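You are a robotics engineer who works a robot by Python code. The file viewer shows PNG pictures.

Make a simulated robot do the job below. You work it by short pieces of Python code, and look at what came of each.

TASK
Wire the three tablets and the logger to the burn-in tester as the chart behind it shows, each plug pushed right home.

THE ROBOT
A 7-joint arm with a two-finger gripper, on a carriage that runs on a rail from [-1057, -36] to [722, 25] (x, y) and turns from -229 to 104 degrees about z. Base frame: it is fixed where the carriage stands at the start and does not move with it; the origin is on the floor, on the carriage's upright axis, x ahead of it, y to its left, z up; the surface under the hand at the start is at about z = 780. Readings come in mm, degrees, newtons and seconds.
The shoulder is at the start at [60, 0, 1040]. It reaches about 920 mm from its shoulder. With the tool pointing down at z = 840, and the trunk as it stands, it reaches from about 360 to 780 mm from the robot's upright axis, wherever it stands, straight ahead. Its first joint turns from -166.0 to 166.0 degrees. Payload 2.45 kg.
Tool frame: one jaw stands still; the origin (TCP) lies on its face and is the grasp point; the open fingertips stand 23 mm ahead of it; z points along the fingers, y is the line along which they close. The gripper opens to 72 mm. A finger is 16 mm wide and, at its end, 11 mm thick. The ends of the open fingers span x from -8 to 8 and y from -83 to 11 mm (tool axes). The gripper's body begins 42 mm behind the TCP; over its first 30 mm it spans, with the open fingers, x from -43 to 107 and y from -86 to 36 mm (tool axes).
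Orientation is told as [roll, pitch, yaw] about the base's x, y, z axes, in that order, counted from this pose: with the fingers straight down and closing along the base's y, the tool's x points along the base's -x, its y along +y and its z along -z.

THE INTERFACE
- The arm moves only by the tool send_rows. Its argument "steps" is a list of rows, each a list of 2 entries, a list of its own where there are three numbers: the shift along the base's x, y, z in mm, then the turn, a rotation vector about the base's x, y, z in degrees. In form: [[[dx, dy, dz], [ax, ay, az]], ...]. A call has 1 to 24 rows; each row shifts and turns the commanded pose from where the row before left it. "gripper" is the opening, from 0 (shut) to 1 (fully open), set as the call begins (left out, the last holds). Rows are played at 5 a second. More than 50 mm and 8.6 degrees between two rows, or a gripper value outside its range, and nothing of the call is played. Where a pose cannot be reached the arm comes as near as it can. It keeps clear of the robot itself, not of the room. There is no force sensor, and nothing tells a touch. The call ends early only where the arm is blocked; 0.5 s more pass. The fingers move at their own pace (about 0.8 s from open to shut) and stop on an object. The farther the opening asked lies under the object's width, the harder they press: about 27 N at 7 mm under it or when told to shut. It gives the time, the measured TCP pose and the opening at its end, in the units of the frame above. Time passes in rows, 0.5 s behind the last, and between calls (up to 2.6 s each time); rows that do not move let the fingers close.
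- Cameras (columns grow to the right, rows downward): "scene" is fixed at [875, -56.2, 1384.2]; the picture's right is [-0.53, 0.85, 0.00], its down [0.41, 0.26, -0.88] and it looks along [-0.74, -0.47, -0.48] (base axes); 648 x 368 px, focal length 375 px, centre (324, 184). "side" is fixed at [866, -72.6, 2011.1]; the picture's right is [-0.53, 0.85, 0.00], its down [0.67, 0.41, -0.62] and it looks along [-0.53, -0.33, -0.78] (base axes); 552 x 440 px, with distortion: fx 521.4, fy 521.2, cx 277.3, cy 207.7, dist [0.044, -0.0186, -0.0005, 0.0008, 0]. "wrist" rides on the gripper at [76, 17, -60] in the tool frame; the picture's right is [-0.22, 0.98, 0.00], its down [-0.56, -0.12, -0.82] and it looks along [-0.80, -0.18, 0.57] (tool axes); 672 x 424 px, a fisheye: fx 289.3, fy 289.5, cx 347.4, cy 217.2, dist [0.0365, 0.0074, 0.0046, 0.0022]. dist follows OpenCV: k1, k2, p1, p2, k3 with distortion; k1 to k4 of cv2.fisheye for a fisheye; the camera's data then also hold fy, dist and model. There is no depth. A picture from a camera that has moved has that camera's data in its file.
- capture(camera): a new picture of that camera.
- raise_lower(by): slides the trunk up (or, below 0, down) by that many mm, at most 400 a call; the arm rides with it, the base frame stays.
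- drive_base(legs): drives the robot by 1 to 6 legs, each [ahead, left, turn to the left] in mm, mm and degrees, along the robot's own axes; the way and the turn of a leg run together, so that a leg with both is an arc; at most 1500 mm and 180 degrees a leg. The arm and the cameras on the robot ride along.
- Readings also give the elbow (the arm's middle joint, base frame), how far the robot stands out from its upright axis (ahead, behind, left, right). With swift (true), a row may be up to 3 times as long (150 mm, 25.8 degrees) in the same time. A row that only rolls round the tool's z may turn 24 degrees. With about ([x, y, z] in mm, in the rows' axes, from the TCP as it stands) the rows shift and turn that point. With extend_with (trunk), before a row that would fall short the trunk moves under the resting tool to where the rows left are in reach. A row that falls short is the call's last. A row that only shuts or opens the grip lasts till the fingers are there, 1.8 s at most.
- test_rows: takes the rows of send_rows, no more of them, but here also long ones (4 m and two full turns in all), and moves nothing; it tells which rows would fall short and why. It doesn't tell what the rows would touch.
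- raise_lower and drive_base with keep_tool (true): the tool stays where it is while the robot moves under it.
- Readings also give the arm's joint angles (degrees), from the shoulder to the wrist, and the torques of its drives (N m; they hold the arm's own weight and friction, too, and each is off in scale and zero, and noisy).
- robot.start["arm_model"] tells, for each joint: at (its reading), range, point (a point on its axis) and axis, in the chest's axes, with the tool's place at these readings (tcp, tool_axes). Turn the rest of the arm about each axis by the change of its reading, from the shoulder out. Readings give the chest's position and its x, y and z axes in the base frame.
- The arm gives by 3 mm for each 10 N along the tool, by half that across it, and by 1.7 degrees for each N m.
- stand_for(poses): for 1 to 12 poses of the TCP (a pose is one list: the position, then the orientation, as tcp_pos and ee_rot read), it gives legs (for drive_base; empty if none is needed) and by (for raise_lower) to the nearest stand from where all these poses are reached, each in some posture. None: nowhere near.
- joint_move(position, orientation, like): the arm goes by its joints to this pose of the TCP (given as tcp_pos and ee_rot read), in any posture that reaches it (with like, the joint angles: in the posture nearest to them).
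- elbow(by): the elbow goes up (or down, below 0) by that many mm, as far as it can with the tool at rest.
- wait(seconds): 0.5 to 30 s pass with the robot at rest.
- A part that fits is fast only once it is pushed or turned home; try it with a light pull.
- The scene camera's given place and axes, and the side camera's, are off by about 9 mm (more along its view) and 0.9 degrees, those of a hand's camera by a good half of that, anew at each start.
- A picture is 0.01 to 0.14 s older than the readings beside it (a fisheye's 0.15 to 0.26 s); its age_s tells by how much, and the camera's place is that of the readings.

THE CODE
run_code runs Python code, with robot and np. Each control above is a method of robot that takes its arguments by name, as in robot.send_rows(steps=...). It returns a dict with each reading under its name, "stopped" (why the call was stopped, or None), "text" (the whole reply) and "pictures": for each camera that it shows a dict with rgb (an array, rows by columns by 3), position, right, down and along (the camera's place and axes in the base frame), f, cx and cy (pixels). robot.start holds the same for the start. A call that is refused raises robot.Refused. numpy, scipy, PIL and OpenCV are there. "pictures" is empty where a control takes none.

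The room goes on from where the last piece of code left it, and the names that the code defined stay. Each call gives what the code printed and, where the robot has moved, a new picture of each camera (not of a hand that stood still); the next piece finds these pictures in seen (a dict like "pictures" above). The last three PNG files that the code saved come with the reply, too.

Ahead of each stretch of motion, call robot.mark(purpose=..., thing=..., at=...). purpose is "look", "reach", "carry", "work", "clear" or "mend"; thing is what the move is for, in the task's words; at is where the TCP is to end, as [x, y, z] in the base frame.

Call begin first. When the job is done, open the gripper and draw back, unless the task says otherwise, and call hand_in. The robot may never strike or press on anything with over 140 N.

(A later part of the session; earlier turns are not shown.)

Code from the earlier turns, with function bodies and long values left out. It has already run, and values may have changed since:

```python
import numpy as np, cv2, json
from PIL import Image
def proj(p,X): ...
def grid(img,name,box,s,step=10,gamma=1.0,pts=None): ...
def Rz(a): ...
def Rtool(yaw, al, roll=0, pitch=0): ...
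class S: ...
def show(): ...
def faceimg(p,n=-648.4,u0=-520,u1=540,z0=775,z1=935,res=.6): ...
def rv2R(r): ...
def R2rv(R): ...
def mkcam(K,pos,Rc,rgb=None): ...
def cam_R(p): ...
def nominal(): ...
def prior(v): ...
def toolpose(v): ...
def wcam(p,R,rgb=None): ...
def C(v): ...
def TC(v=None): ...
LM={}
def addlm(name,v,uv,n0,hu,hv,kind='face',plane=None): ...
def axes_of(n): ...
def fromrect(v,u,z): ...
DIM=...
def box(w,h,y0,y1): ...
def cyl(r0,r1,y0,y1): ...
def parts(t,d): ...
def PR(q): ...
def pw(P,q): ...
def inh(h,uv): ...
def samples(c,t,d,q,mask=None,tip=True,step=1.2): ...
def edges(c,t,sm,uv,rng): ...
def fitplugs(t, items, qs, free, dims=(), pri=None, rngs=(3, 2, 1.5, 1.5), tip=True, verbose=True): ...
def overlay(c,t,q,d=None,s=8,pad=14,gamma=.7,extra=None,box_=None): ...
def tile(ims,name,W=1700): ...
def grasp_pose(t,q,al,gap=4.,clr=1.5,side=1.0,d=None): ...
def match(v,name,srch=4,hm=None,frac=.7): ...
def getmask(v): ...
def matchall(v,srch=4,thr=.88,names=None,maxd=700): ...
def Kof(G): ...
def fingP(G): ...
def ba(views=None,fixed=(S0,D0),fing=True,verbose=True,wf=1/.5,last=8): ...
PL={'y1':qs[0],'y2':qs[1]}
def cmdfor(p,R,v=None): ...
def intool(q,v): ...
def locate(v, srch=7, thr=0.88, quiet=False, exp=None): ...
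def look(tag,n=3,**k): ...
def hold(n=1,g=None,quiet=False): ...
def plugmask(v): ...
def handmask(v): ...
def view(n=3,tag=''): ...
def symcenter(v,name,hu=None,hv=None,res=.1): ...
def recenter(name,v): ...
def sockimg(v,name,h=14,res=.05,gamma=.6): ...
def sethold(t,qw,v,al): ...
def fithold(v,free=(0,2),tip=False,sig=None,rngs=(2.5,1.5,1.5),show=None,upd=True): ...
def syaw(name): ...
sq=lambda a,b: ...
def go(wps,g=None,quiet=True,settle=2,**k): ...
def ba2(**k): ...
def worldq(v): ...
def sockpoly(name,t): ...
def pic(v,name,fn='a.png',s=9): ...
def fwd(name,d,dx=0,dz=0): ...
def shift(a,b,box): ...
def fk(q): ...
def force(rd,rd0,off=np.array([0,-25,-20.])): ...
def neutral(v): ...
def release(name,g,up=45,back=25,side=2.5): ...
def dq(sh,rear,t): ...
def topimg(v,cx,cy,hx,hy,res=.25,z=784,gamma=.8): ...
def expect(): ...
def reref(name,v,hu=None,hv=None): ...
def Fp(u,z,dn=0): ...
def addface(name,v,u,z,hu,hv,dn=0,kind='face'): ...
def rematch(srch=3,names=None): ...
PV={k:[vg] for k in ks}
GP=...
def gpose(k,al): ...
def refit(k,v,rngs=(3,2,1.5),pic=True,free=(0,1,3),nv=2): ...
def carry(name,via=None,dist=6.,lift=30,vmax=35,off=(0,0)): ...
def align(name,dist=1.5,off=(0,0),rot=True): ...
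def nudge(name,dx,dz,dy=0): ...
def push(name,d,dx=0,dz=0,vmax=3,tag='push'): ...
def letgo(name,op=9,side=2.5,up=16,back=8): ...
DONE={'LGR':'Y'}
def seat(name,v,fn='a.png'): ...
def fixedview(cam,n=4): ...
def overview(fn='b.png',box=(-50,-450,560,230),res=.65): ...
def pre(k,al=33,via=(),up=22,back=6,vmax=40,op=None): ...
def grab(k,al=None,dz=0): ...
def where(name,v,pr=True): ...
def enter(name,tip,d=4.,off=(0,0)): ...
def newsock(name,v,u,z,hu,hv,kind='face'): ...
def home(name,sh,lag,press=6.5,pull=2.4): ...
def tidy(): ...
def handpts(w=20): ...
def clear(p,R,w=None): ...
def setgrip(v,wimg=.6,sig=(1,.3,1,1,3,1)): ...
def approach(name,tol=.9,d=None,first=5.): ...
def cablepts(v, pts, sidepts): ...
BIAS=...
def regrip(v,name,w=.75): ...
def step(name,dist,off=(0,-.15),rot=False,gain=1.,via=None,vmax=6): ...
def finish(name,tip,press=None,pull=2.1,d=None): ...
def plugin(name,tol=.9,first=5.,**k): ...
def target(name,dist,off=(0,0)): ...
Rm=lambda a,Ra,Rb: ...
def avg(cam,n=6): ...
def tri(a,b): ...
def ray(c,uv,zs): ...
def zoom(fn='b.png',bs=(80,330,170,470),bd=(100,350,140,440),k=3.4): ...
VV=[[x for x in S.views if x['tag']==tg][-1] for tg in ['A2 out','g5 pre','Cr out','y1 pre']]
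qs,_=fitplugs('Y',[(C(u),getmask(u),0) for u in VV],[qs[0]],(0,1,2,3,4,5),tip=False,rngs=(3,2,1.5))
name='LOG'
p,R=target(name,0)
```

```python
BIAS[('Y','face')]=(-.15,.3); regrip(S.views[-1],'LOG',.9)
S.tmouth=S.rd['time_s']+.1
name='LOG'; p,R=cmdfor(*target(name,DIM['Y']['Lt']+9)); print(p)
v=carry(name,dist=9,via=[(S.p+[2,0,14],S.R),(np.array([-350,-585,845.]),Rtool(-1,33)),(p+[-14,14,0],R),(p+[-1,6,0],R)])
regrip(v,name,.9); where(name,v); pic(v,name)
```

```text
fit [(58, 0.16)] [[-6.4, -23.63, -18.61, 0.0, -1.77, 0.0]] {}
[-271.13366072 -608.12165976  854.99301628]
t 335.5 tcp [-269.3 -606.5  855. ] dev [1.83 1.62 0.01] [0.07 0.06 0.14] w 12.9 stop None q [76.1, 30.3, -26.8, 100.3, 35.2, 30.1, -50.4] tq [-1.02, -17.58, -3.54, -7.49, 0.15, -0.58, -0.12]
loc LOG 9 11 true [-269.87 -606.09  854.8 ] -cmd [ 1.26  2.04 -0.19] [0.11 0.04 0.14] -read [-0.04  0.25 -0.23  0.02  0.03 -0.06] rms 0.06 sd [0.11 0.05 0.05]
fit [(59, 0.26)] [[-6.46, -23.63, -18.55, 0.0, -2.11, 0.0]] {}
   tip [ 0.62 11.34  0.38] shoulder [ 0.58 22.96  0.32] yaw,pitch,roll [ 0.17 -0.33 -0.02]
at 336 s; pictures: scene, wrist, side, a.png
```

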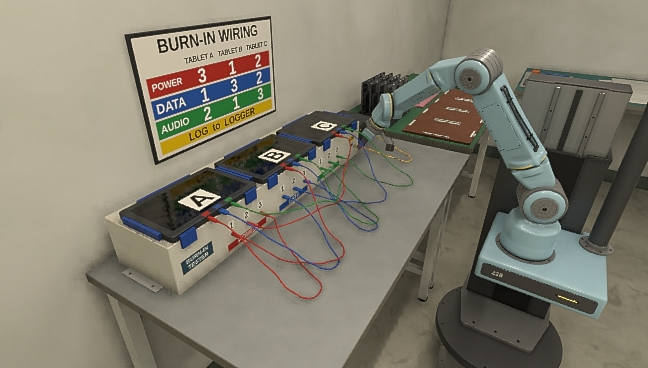

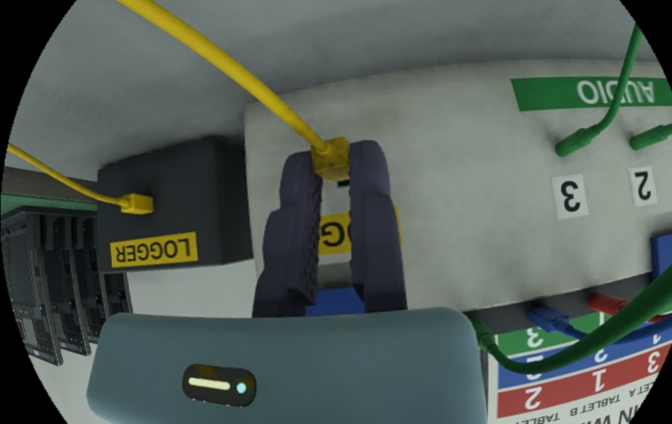

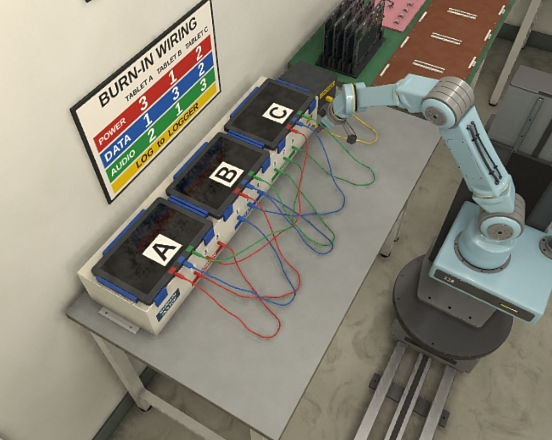

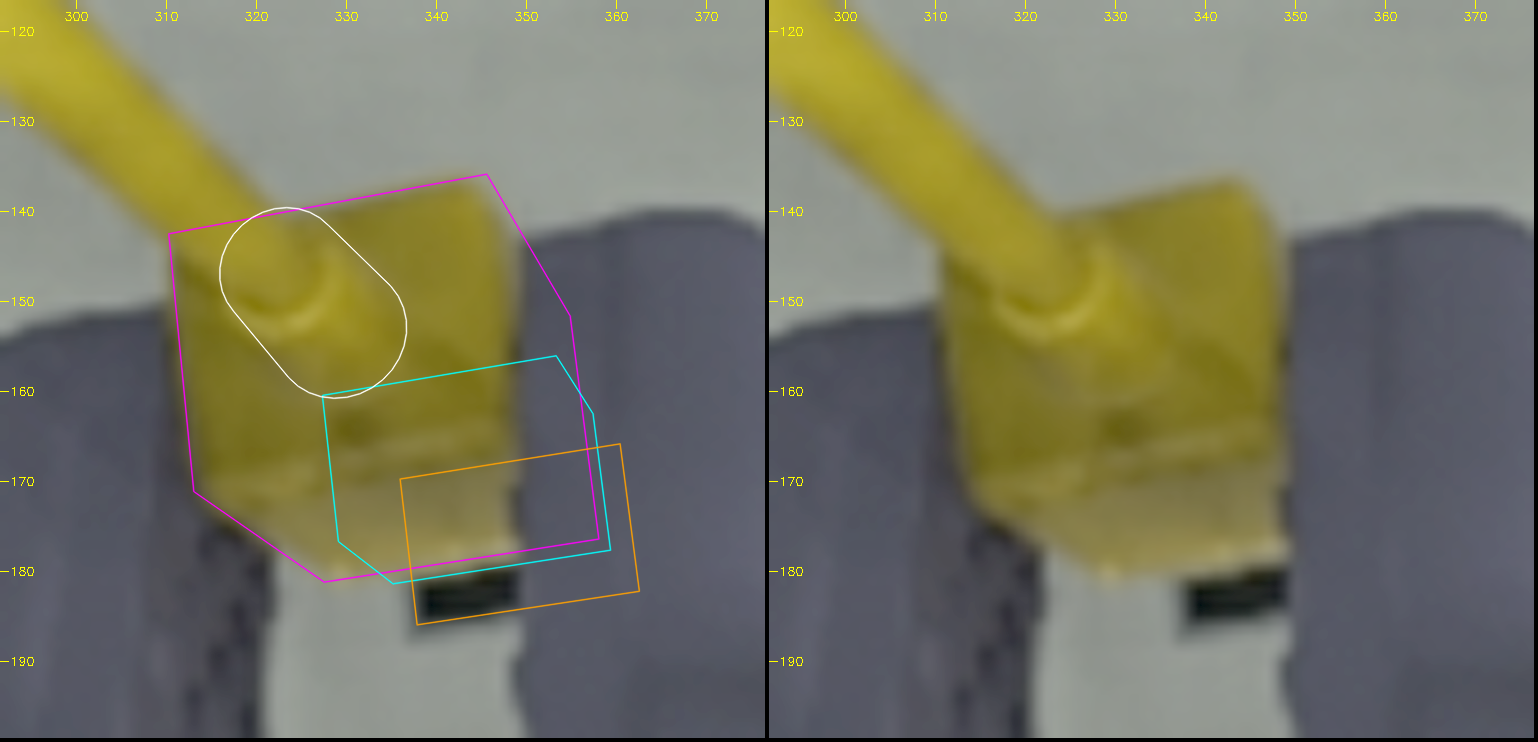

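```python
ok=plugin('LOG',tol=.7,pull=2.4); print(ok)
```

```text
step 5.0 bias [0.62 0.02 0.04] n 9
fit [(59, 0.28)] [[-6.42, -23.63, -18.48, 0.0, -2.29, 0.0]] {}
   tip [-0.8   3.    0.37] shoulder [-0.75 14.62  0.32] yaw,pitch,roll [-0.23 -0.26 -0.06]
step 1.8 bias [0.27 0.33 0.36] n 9
fit [(59, 0.23)] [[-6.44, -23.63, -18.35, 0.0, -2.69, 0.0]] {}
   tip [-0.35  2.11  0.52] shoulder [-0.3  13.73  0.4 ] yaw,pitch,roll [-0.24 -0.63 -0.07]
in lag [0.1  0.43 0.02] F [-1.9 -4.7  0.8]
   tip [ 0.17 -4.52  0.02] shoulder [ 0.19  7.09 -0.08] yaw,pitch,roll [-0.13 -0.45 -0.33]
fit [(60, 0.19)] [[-6.43, -23.63, -18.25, 0.0, -3.32, 0.0]] {}
home lag [0.32 8.61 0.64] F [ -2.9 -27.4   2.1] w 12.9
   tip [ 4.00e-02 -1.11e+01  1.00e-02] shoulder [0.14 0.52 0.14] yaw,pitch,roll [-0.48  0.63 -0.49]
   tab res {}
fit [(60, 0.18)] [[-6.38, -23.63, -18.23, 0.0, -3.4, 0.0]] {}
pull lag [ 0.26 -1.8  -0.03] F [-0.7  1.3  1. ] w 12.9
   tip [  0.04 -10.95   0.1 ] shoulder [ 0.09  0.67 -0.02] yaw,pitch,roll [-0.23 -0.6  -0.24]
HOLDS
True
at 342 s; pictures: scene, wrist, side, a.png
```

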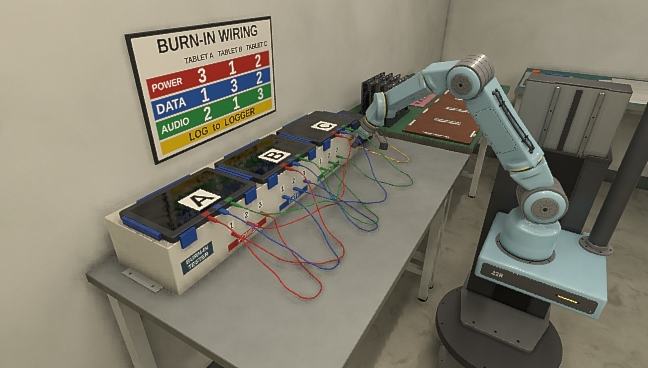

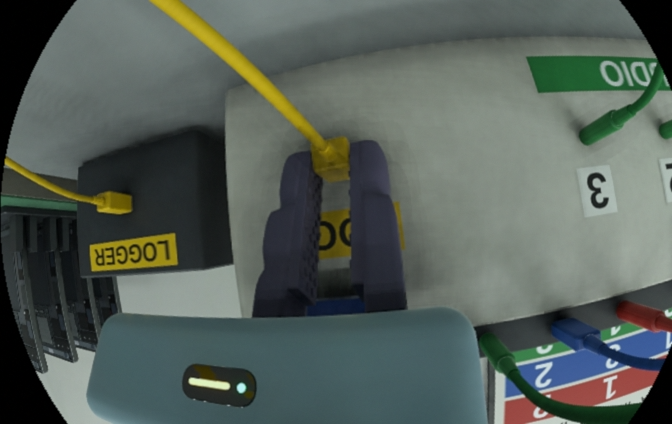

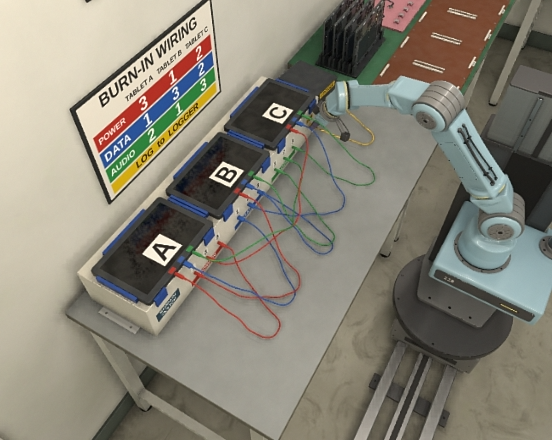

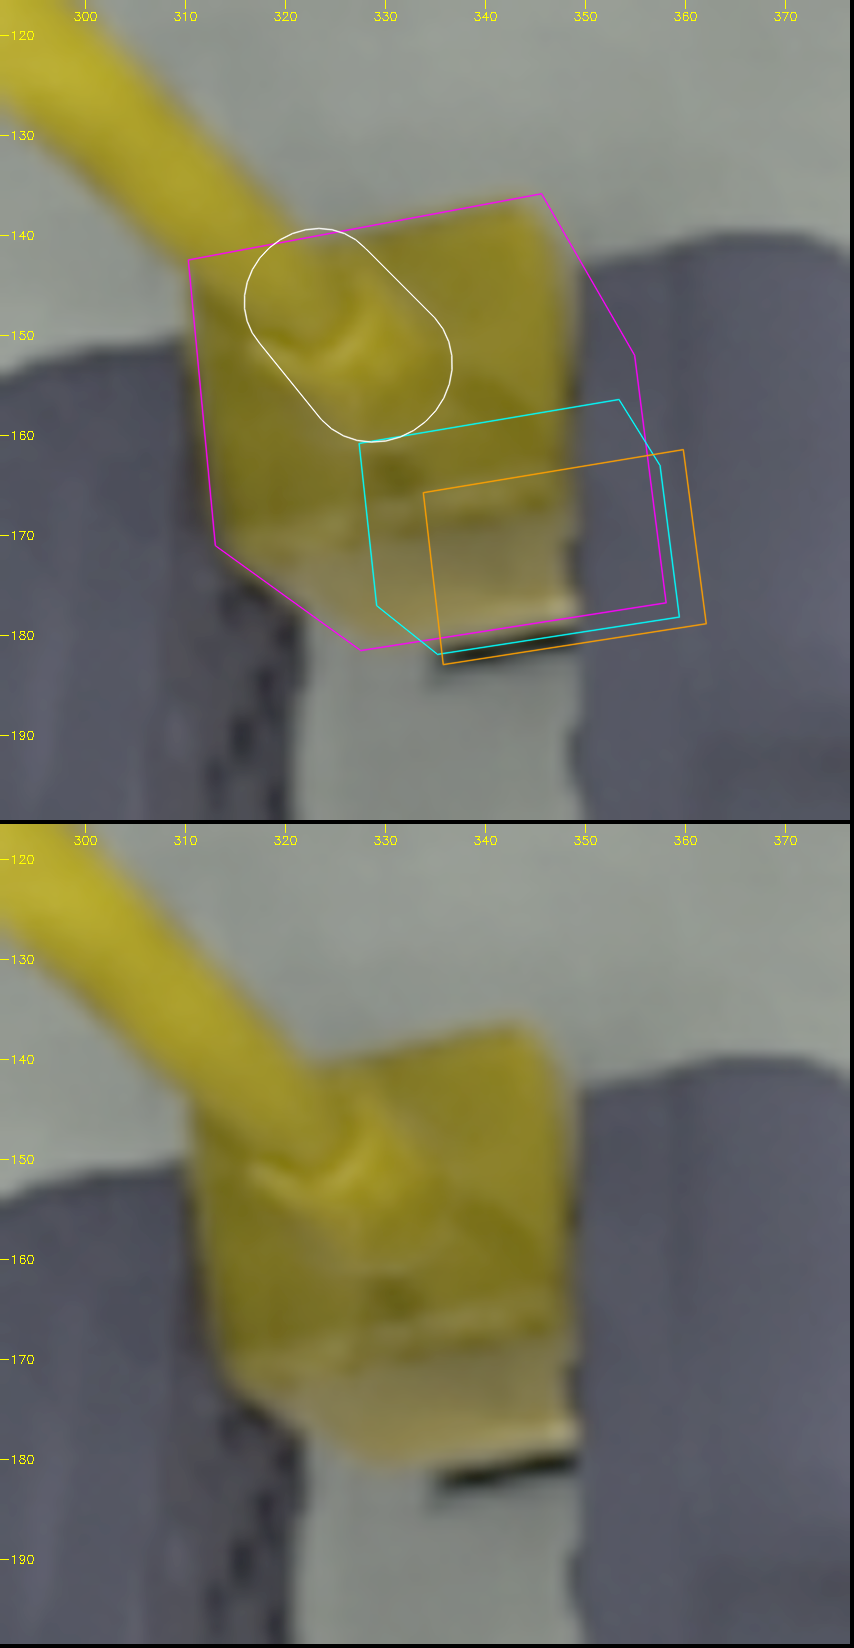

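```python
w=letgo('LOG',op=9,side=2.2,back=12)
go([(w[0][0]+[-1.5,0,0],w[0][1]),(np.array([-290,-590,900.]),Rtool(1,30)),(np.array([-365,-560,925.]),Rtool(-2,24))],vmax=35,settle=3); v=look('LOG out'); ims=seat('LOG',v); ims2=seat('LGR',v); seat('Cg',v,None); tile(list(ims)+list(ims2),'a.png')
```

```text
loc LOG out 18 true [-363.59 -559.86  925.61] -cmd [1.41 0.14 0.61] [-0.05  0.04  0.17] -read [ 0.39 -0.05  0.36  0.08 -0.01 -0.04] rms 0.04 sd [0.11 0.1  0.08]
seat LOG [-0.11  0.29  0.  ] yaw 1.5 n [59]
seat LGR [-0.03  0.05  0.  ] yaw 0.3 n [47]
seat Cg [ 0.77 -1.56  0.  ] yaw 0.1 n [51]
at 345 s; pictures: scene, wrist, side, a.png
```

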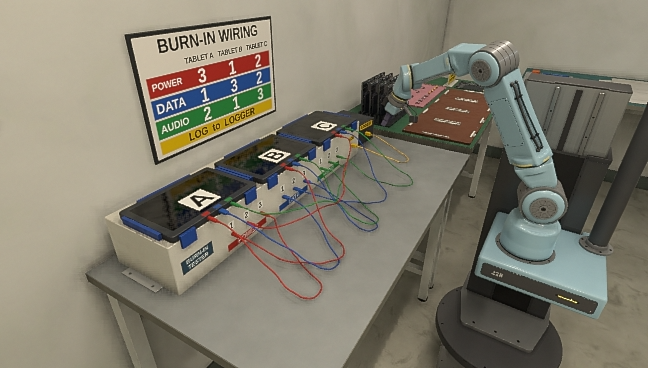

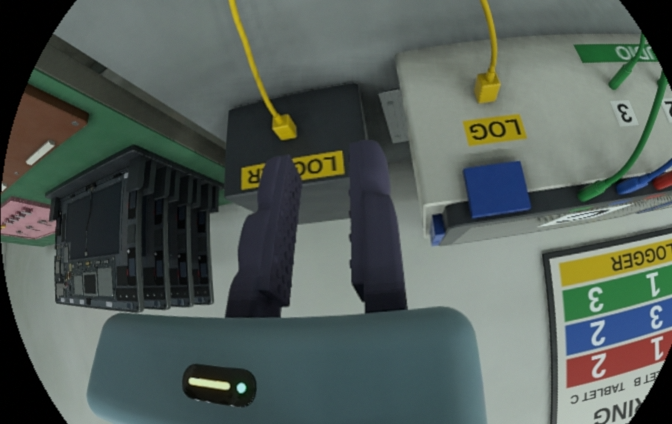

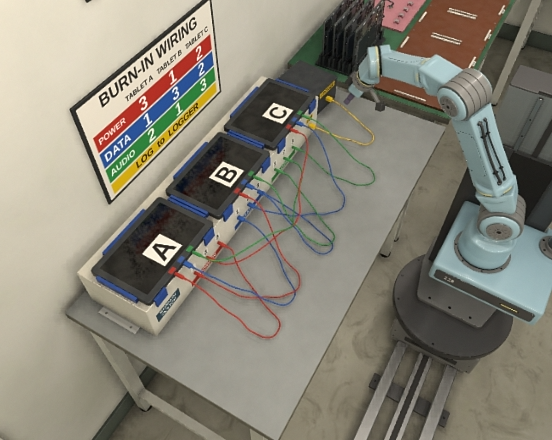

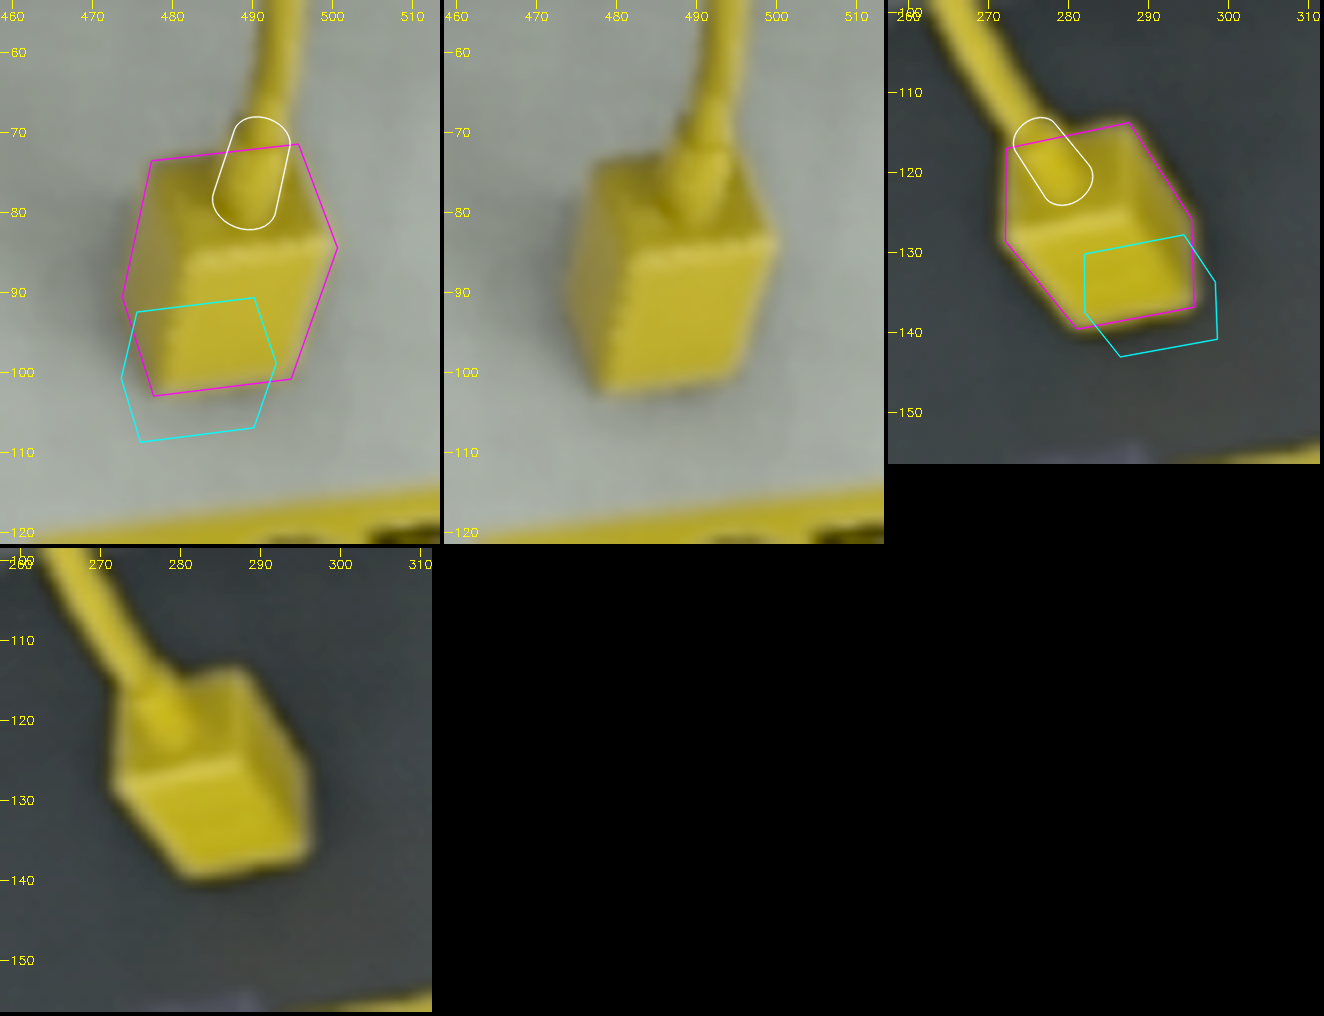

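```python
robot.mark(purpose='clear',thing='yellow plug for LOG',at=[-270,-420,1040])
go([(np.array([-340,-500,990.]),Rtool(4,22)),(np.array([-270,-420,1040.]),Rtool(12,18))],g=1.0,vmax=45,settle=3); show()
v=look('final')
tclose={n:LM[n].get('until',0) for n in DONE}
for n,t in DONE.items():
    items=[]
    for u in S.views[::-1]:
        if u['rd']['time_s']<tclose[n]+7 : break
        if u['tag'].startswith('*') or u['tag'].startswith(n+' ') and not u['tag'].endswith('out') or len(u.get('obs',{}))<12: continue
        c=C(u); X=LM[n]['X']+[0,12,0]; dist=np.linalg.norm(c['position']-X); uv=proj(c,X)[0]
        if dist<300 and 15<uv[0]<657 and 20<uv[1]<400 and not getmask(u)[int(uv[1])-10:int(uv[1])+10,int(uv[0])-12:int(uv[0])+12].any(): items.append(u)
    items=[u for i,u in enumerate(items) if all(np.linalg.norm(C(u)['position']-C(w_)['position'])>30 for w_ in items[:i])][:5]
    q=np.r_[LM[n]['X'],syaw(n),0,0]
    qs,_=fitplugs(t,[(C(u),getmask(u),0) for u in items],[q],[0,1,2,3,4],tip=False,verbose=False,pri=lambda Q,D:[(Q[0][3]-q[3])/1.,Q[0][4]/1.5])
    print(n,t,'off',((qs[0][:3]-LM[n]['X'])@Rz(syaw(n))).round(2),'yaw,pitch',(qs[0][3:5]-q[3:5]).round(1),[(u['tag'],int(u['rd']['time_s'])) for u in items])
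zoom(bs=(100,320,170,430),bd=(85,350,150,400),k=4)
```

```text
t 346.6 tcp [-269.1 -420.7 1041.3] dev [ 0.9 -0.7  1.3] [-0.16  0.26 -0.19] w 72.0 stop None q [61.0, -0.7, -36.9, 103.3, -13.3, 70.9, -41.6] tq [-0.27, -5.82, -1.11, -8.94, 0.03, -0.35, -0.07]
loc final 30 true [-269.29 -420.92 1039.74] -cmd [ 0.71 -0.92 -0.26] [-0.11  0.12 -0.24] -read [ 0.22  0.63 -0.13 -0.   -0.05 -0.05] rms 0.31 sd [0.18 0.15 0.18]
LGR Y off [0.25 0.3  0.55] yaw,pitch [ 0.9 -2.2] [('LOG out', 344), ('Cr out', 329), ('Cg 1.2', 51), ('g4 pre', 45), ('g3 pre', 29)]
A3 G off [-0.09 -0.09 -0.02] yaw,pitch [ 0.1 -0.8] [('LOG out', 344), ('Cr out', 329), ('Cr 9', 320), ('A2 out', 284), ('A2 2.8', 277)]
Cg G off [ 0.01 -0.16  0.34] yaw,pitch [ 0.4 -0.8] [('LOG out', 344), ('Cr out', 329), ('Cr 1.8', 322), ('g6 shut', 289), ('A2 2.8', 277)]
D3 B off [ 0.19  0.28 -0.1 ] yaw,pitch [ 0.6 -1.3] [('A2 2.8', 277), ('Br out', 244), ('Br 1.8', 237), ('b1 shut', 218), ('P3 1.8', 192)]
D1 B off [ 0.33  0.25 -0.02] yaw,pitch [ 0.5 -1. ] [('Ag 1.8', 301), ('g6 near', 297), ('P2 out', 263), ('P2 1', 256), ('Br out', 244)]
D2 B off [ 0.15  0.21 -0.15] yaw,pitch [ 0.2 -0.3] [('P2 out', 263), ('P2 1', 256), ('Br out', 244), ('Br 1.8', 237), ('r1 shut', 233)]
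Bb B off [0.45 0.52 0.41] yaw,pitch [ 0.6 -1.3] [('r6 carried', 317), ('Ag 1.8', 301), ('P2 out', 263), ('Br out', 244), ('Br 1.8', 237)]
Bg G off [0.33 0.52 0.46] yaw,pitch [ 0.6 -0.9] [('r6 carried', 317), ('P2 out', 263), ('P2 1', 256), ('Br out', 244), ('Br 1.8', 237)]
A1 G off [ 0.09 -0.24  0.07] yaw,pitch [-1.1 -0.1] [('r6 carried', 317), ('A2 out', 284), ('A2 2.8', 277), ('Br 1.8', 237), ('Cb out', 164)]
Cb B off [ 0.05 -0.12  0.32] yaw,pitch [-0.4 -1. ] [('LOG out', 344), ('Cr out', 329), ('Cr 1.8', 322), ('r6 carried', 317), ('A2 2.8', 277)]
P1 R off [-0.02 -0.01  0.08] yaw,pitch [0.6 0.2] [('Ag out', 307), ('g6 near', 297), ('P2 out', 263), ('P2 1', 256), ('r5 look', 247)]
P3 R off [ 0.12  0.03 -0.03] yaw,pitch [-1.  -0.5] [('Ag 1.8', 301), ('g6 near', 297), ('P2 out', 263), ('P2 1', 256), ('Br out', 244)]
Ar R off [-0.41  0.01  0.14] yaw,pitch [-0.4 -0.8] [('Ag 1.8', 301), ('g6 near', 297), ('P2 out', 263), ('P2 1', 256), ('Br out', 244)]
Ab B off [-0.22 -0.07  0.13] yaw,pitch [-0.5 -2.1] [('Ag out', 307), ('Ag 1.8', 301), ('g6 near', 297), ('g6 carried', 294), ('P2 out', 263)]
Br R off [0.07 0.98 0.62] yaw,pitch [1.  0.8] [('Ag 1.8', 301), ('g6 near', 297), ('P2 out', 263), ('Br out', 244)]
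P2 R off [-0.21  0.06  0.1 ] yaw,pitch [1.5 1.5] [('Ag out', 307), ('Ag 1.8', 301), ('g6 near', 297), ('P2 out', 263)]
A2 G off [-0.33  0.39  0.36] yaw,pitch [0.5 0.2] [('Cr out', 329), ('A2 out', 284)]
Ag G off [4.48 5.17 2.01] yaw,pitch [-0.5 -0.1] [('Ag out', 307)]
Cr R off [-2.42  3.    1.52] yaw,pitch [ 0.6 -0.4] [('Cr out', 329)]
LOG Y off [ 1.11 -3.66 -2.3 ] yaw,pitch [ 0.2 -1.2] [('LOG out', 344)]
Traceback (most recent call last):
  File "code158", line 16, in <module>
    zoom(bs=(100,320,170,430),bd=(85,350,150,400),k=4)
    ~~~~^^^^^^^^^^^^^^^^^^^^^^^^^^^^^^^^^^^^^^^^^^^^^^
  File "code143", line 7, in zoom
    Image.fromarray(np.vstack([f(s_['rgb'],bs),f(d_['rgb'],bd)])).save(fn)
                    ~~~~~~~~~^^^^^^^^^^^^^^^^^^^^^^^^^^^^^^^^^^^
ValueError: all the input array dimensions except for the concatenation axis must match exactly, but along dimension 1, the array at index 0 has size 1040 and the array at index 1 has size 1000
at 347 s; pictures: scene, wrist, side
```

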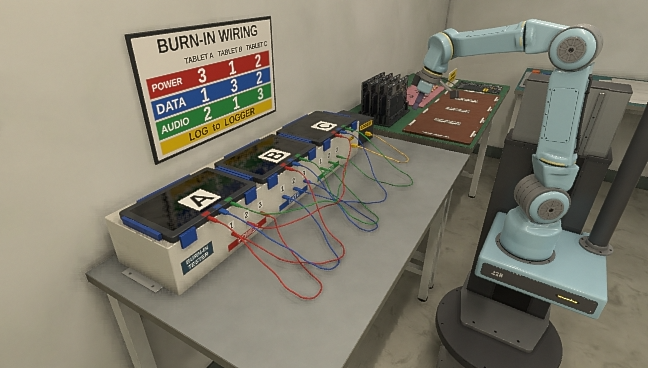

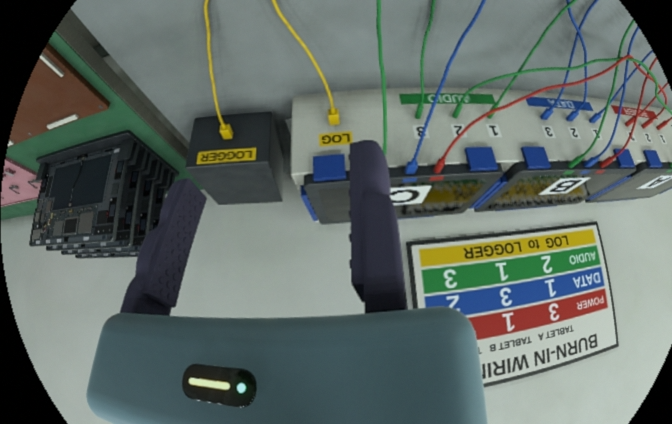

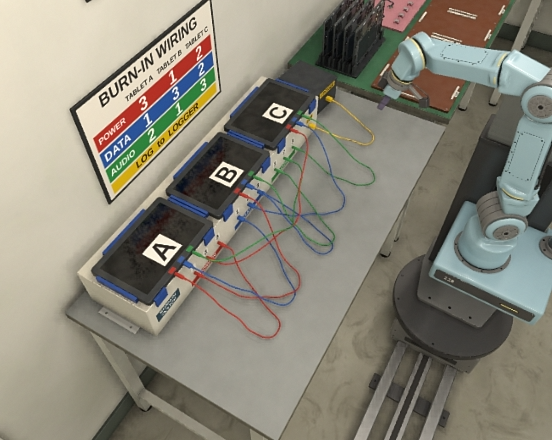

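```python
T=lambda *tg:[[x for x in S.views if x['tag']==t][-1] for t in tg]
def chk(n,items,zs=.15,z0=0):
    t=DONE[n]; q=np.r_[LM[n]['X'],syaw(n),0,0]
    qs,_=fitplugs(t,[(C(u),getmask(u),0) for u in items],[q],[0,1,2,3,4],tip=False,verbose=False,pri=lambda Q,D:[(Q[0][3]-q[3])/1.,Q[0][4]/1.5,(Q[0][2]-q[2]-z0)/zs*3])
    print(n,((qs[0][:3]-LM[n]['X'])@Rz(syaw(n))).round(2),(qs[0][3:5]-q[3:5]).round(1),[len(x[3]) for x in S.fitdata])
for n in ['Br','Bb','Bg']: chk(n,T('r6 carried','g6 carried','P2 out','Br out'),z0=.3)
for n in ['Cr','Cb','Cg']: chk(n,T('Cr out','LOG out','final'),z0=.3)
for n in ['Ar','Ab','Ag']: chk(n,T('Ag out'),z0=.2)
for n in ['LOG','LGR']: chk(n,T('LOG out','final'))
for n in ['A1','A2','A3','D3']: chk(n,T('r6 carried','final'))
zoom(bs=(105,310,180,430),bd=(85,350,150,400),k=4)
ims=[]
for tg in ['g6 carried','P2 out']:
    u=T(tg)[0]; U=proj(C(u),np.array([LM[k]['X'] for k in ['Br','Bg']])); x0=int(U[:,0].min())-40; x1=int(U[:,0].max())+20; y0=int(U[:,1].min())-30; y1=int(U[:,1].max())+22
    ims.append(grid(u['rgb'],None,(x0,y0,x1,y1),9,gamma=.7))
Image.fromarray(np.vstack([cv2.resize(i,(1100,int(i.shape[0]*1100/i.shape[1]))) for i in ims])).save('a.png')
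```

```text
Br [-0.16  0.61  0.42] [0.7 1.3] [42, 36, 55, 57]
Bb [0.01 0.45 0.29] [-0.  -0.9] [33, 28, 43, 49]
Bg [0.07 0.62 0.35] [-0.3 -0.4] [37, 32, 51, 54]
Cr [ 0.17 -0.82  0.29] [ 0.2 -0.8] [54, 32, 28]
Cb [ 0.24 -0.48  0.33] [-0.5 -1.2] [45, 47, 20]
Cg [-0.04 -0.18  0.33] [-0.  -0.6] [46, 53]
Ar [-0.53 -0.18  0.21] [-1.3 -1. ] [25]
Ab [ 0.06 -0.32  0.21] [-0.4 -1.8] [47]
Ag [ 0.26 -0.39  0.22] [ 0.5 -0.9] [55]
LOG [-0.11  0.24 -0.04] [1.2 0.1] [59, 26]
LGR [-0.15 -0.38  0.01] [ 0.5 -1.6] [50, 22]
A1 [ 0.15 -0.19 -0.  ] [-0.3 -0.1] [37, 23]
A2 [-0.05  0.14  0.  ] [-0.1  0.1] [39, 23]
A3 [ 0.02  0.11 -0.02] [ 0.3 -0.7] [38, 23]
D3 [ 0.23  0.32 -0.01] [ 0.3 -1. ] [30, 16]
at 347 s; pictures: b.png, a.png
```

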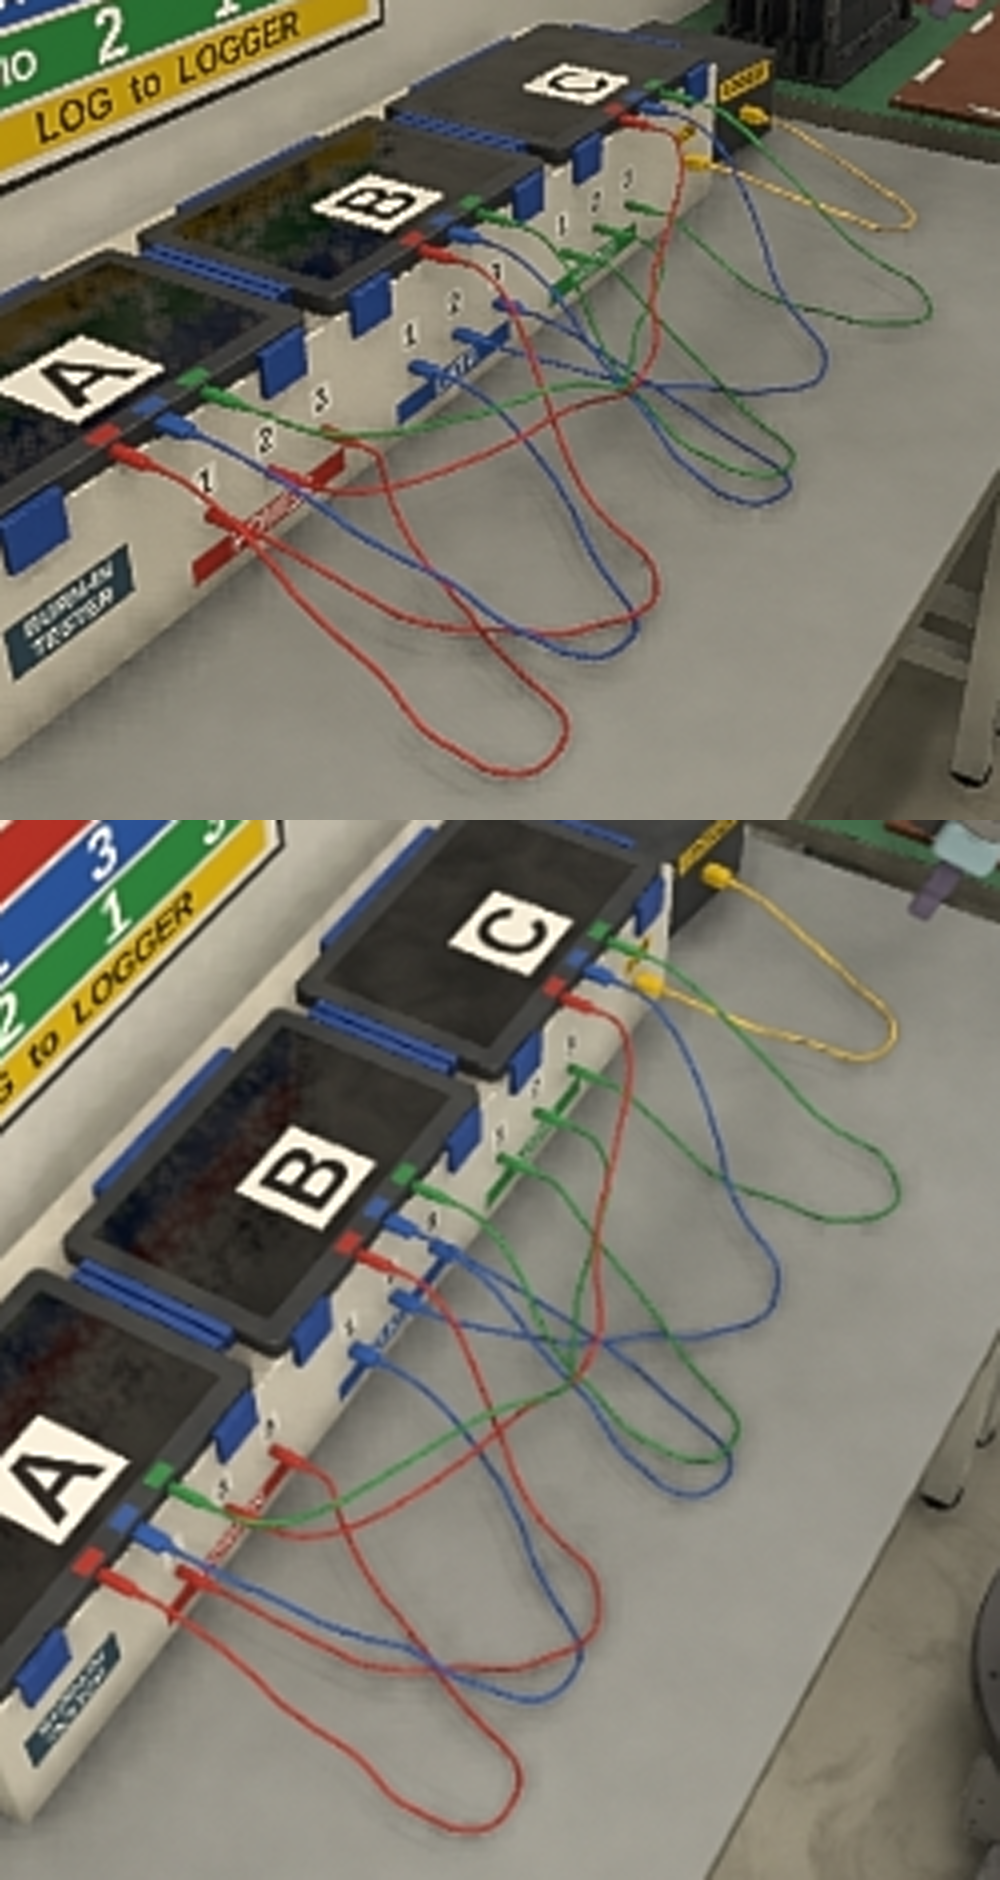

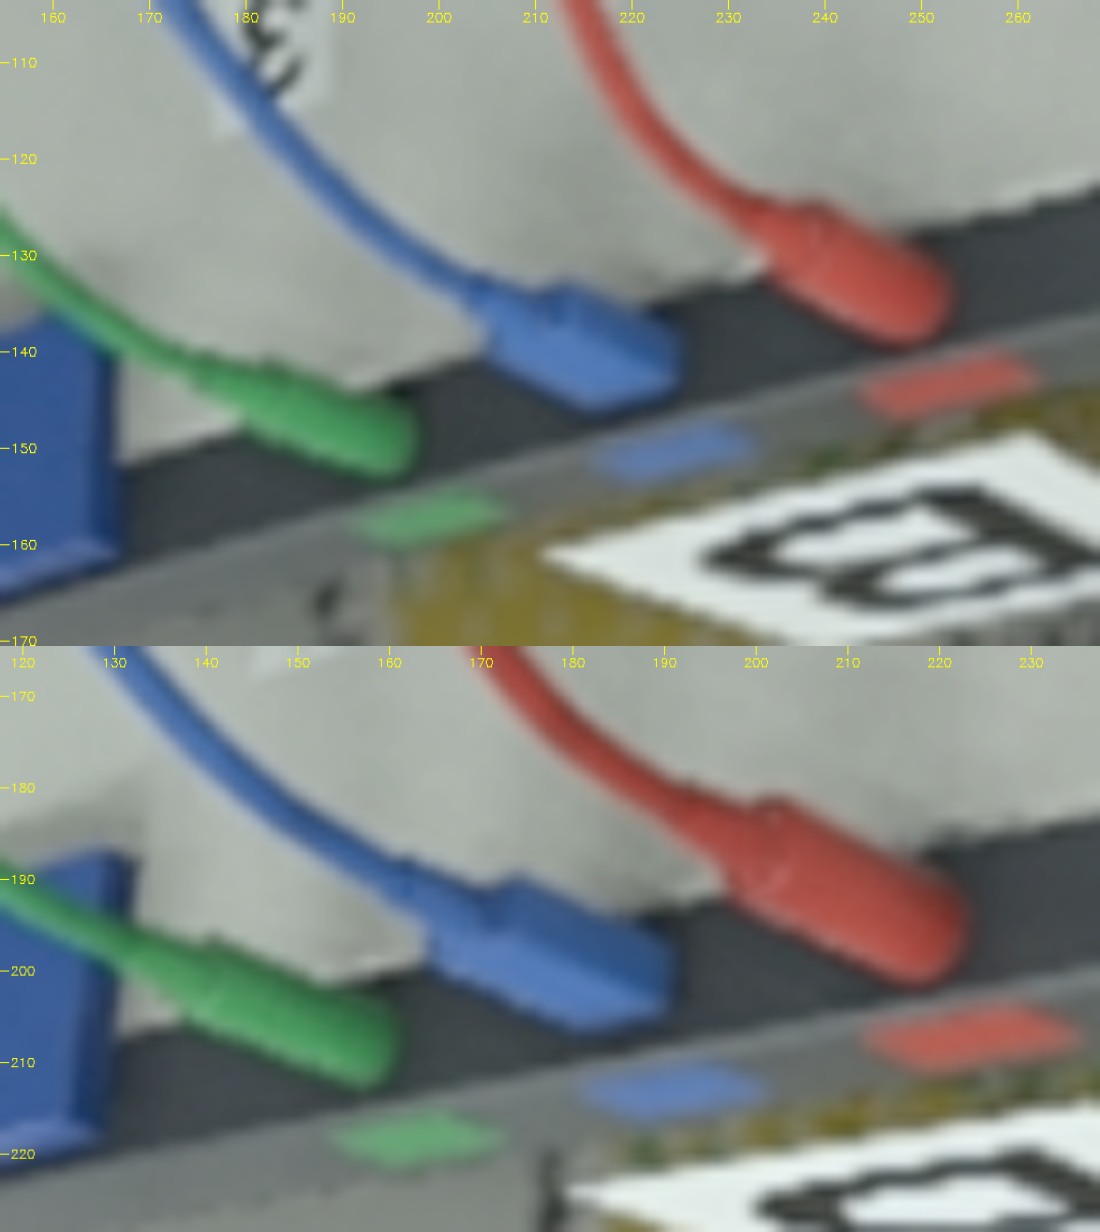

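Request:
hand_in()

```text
Handed in.
```

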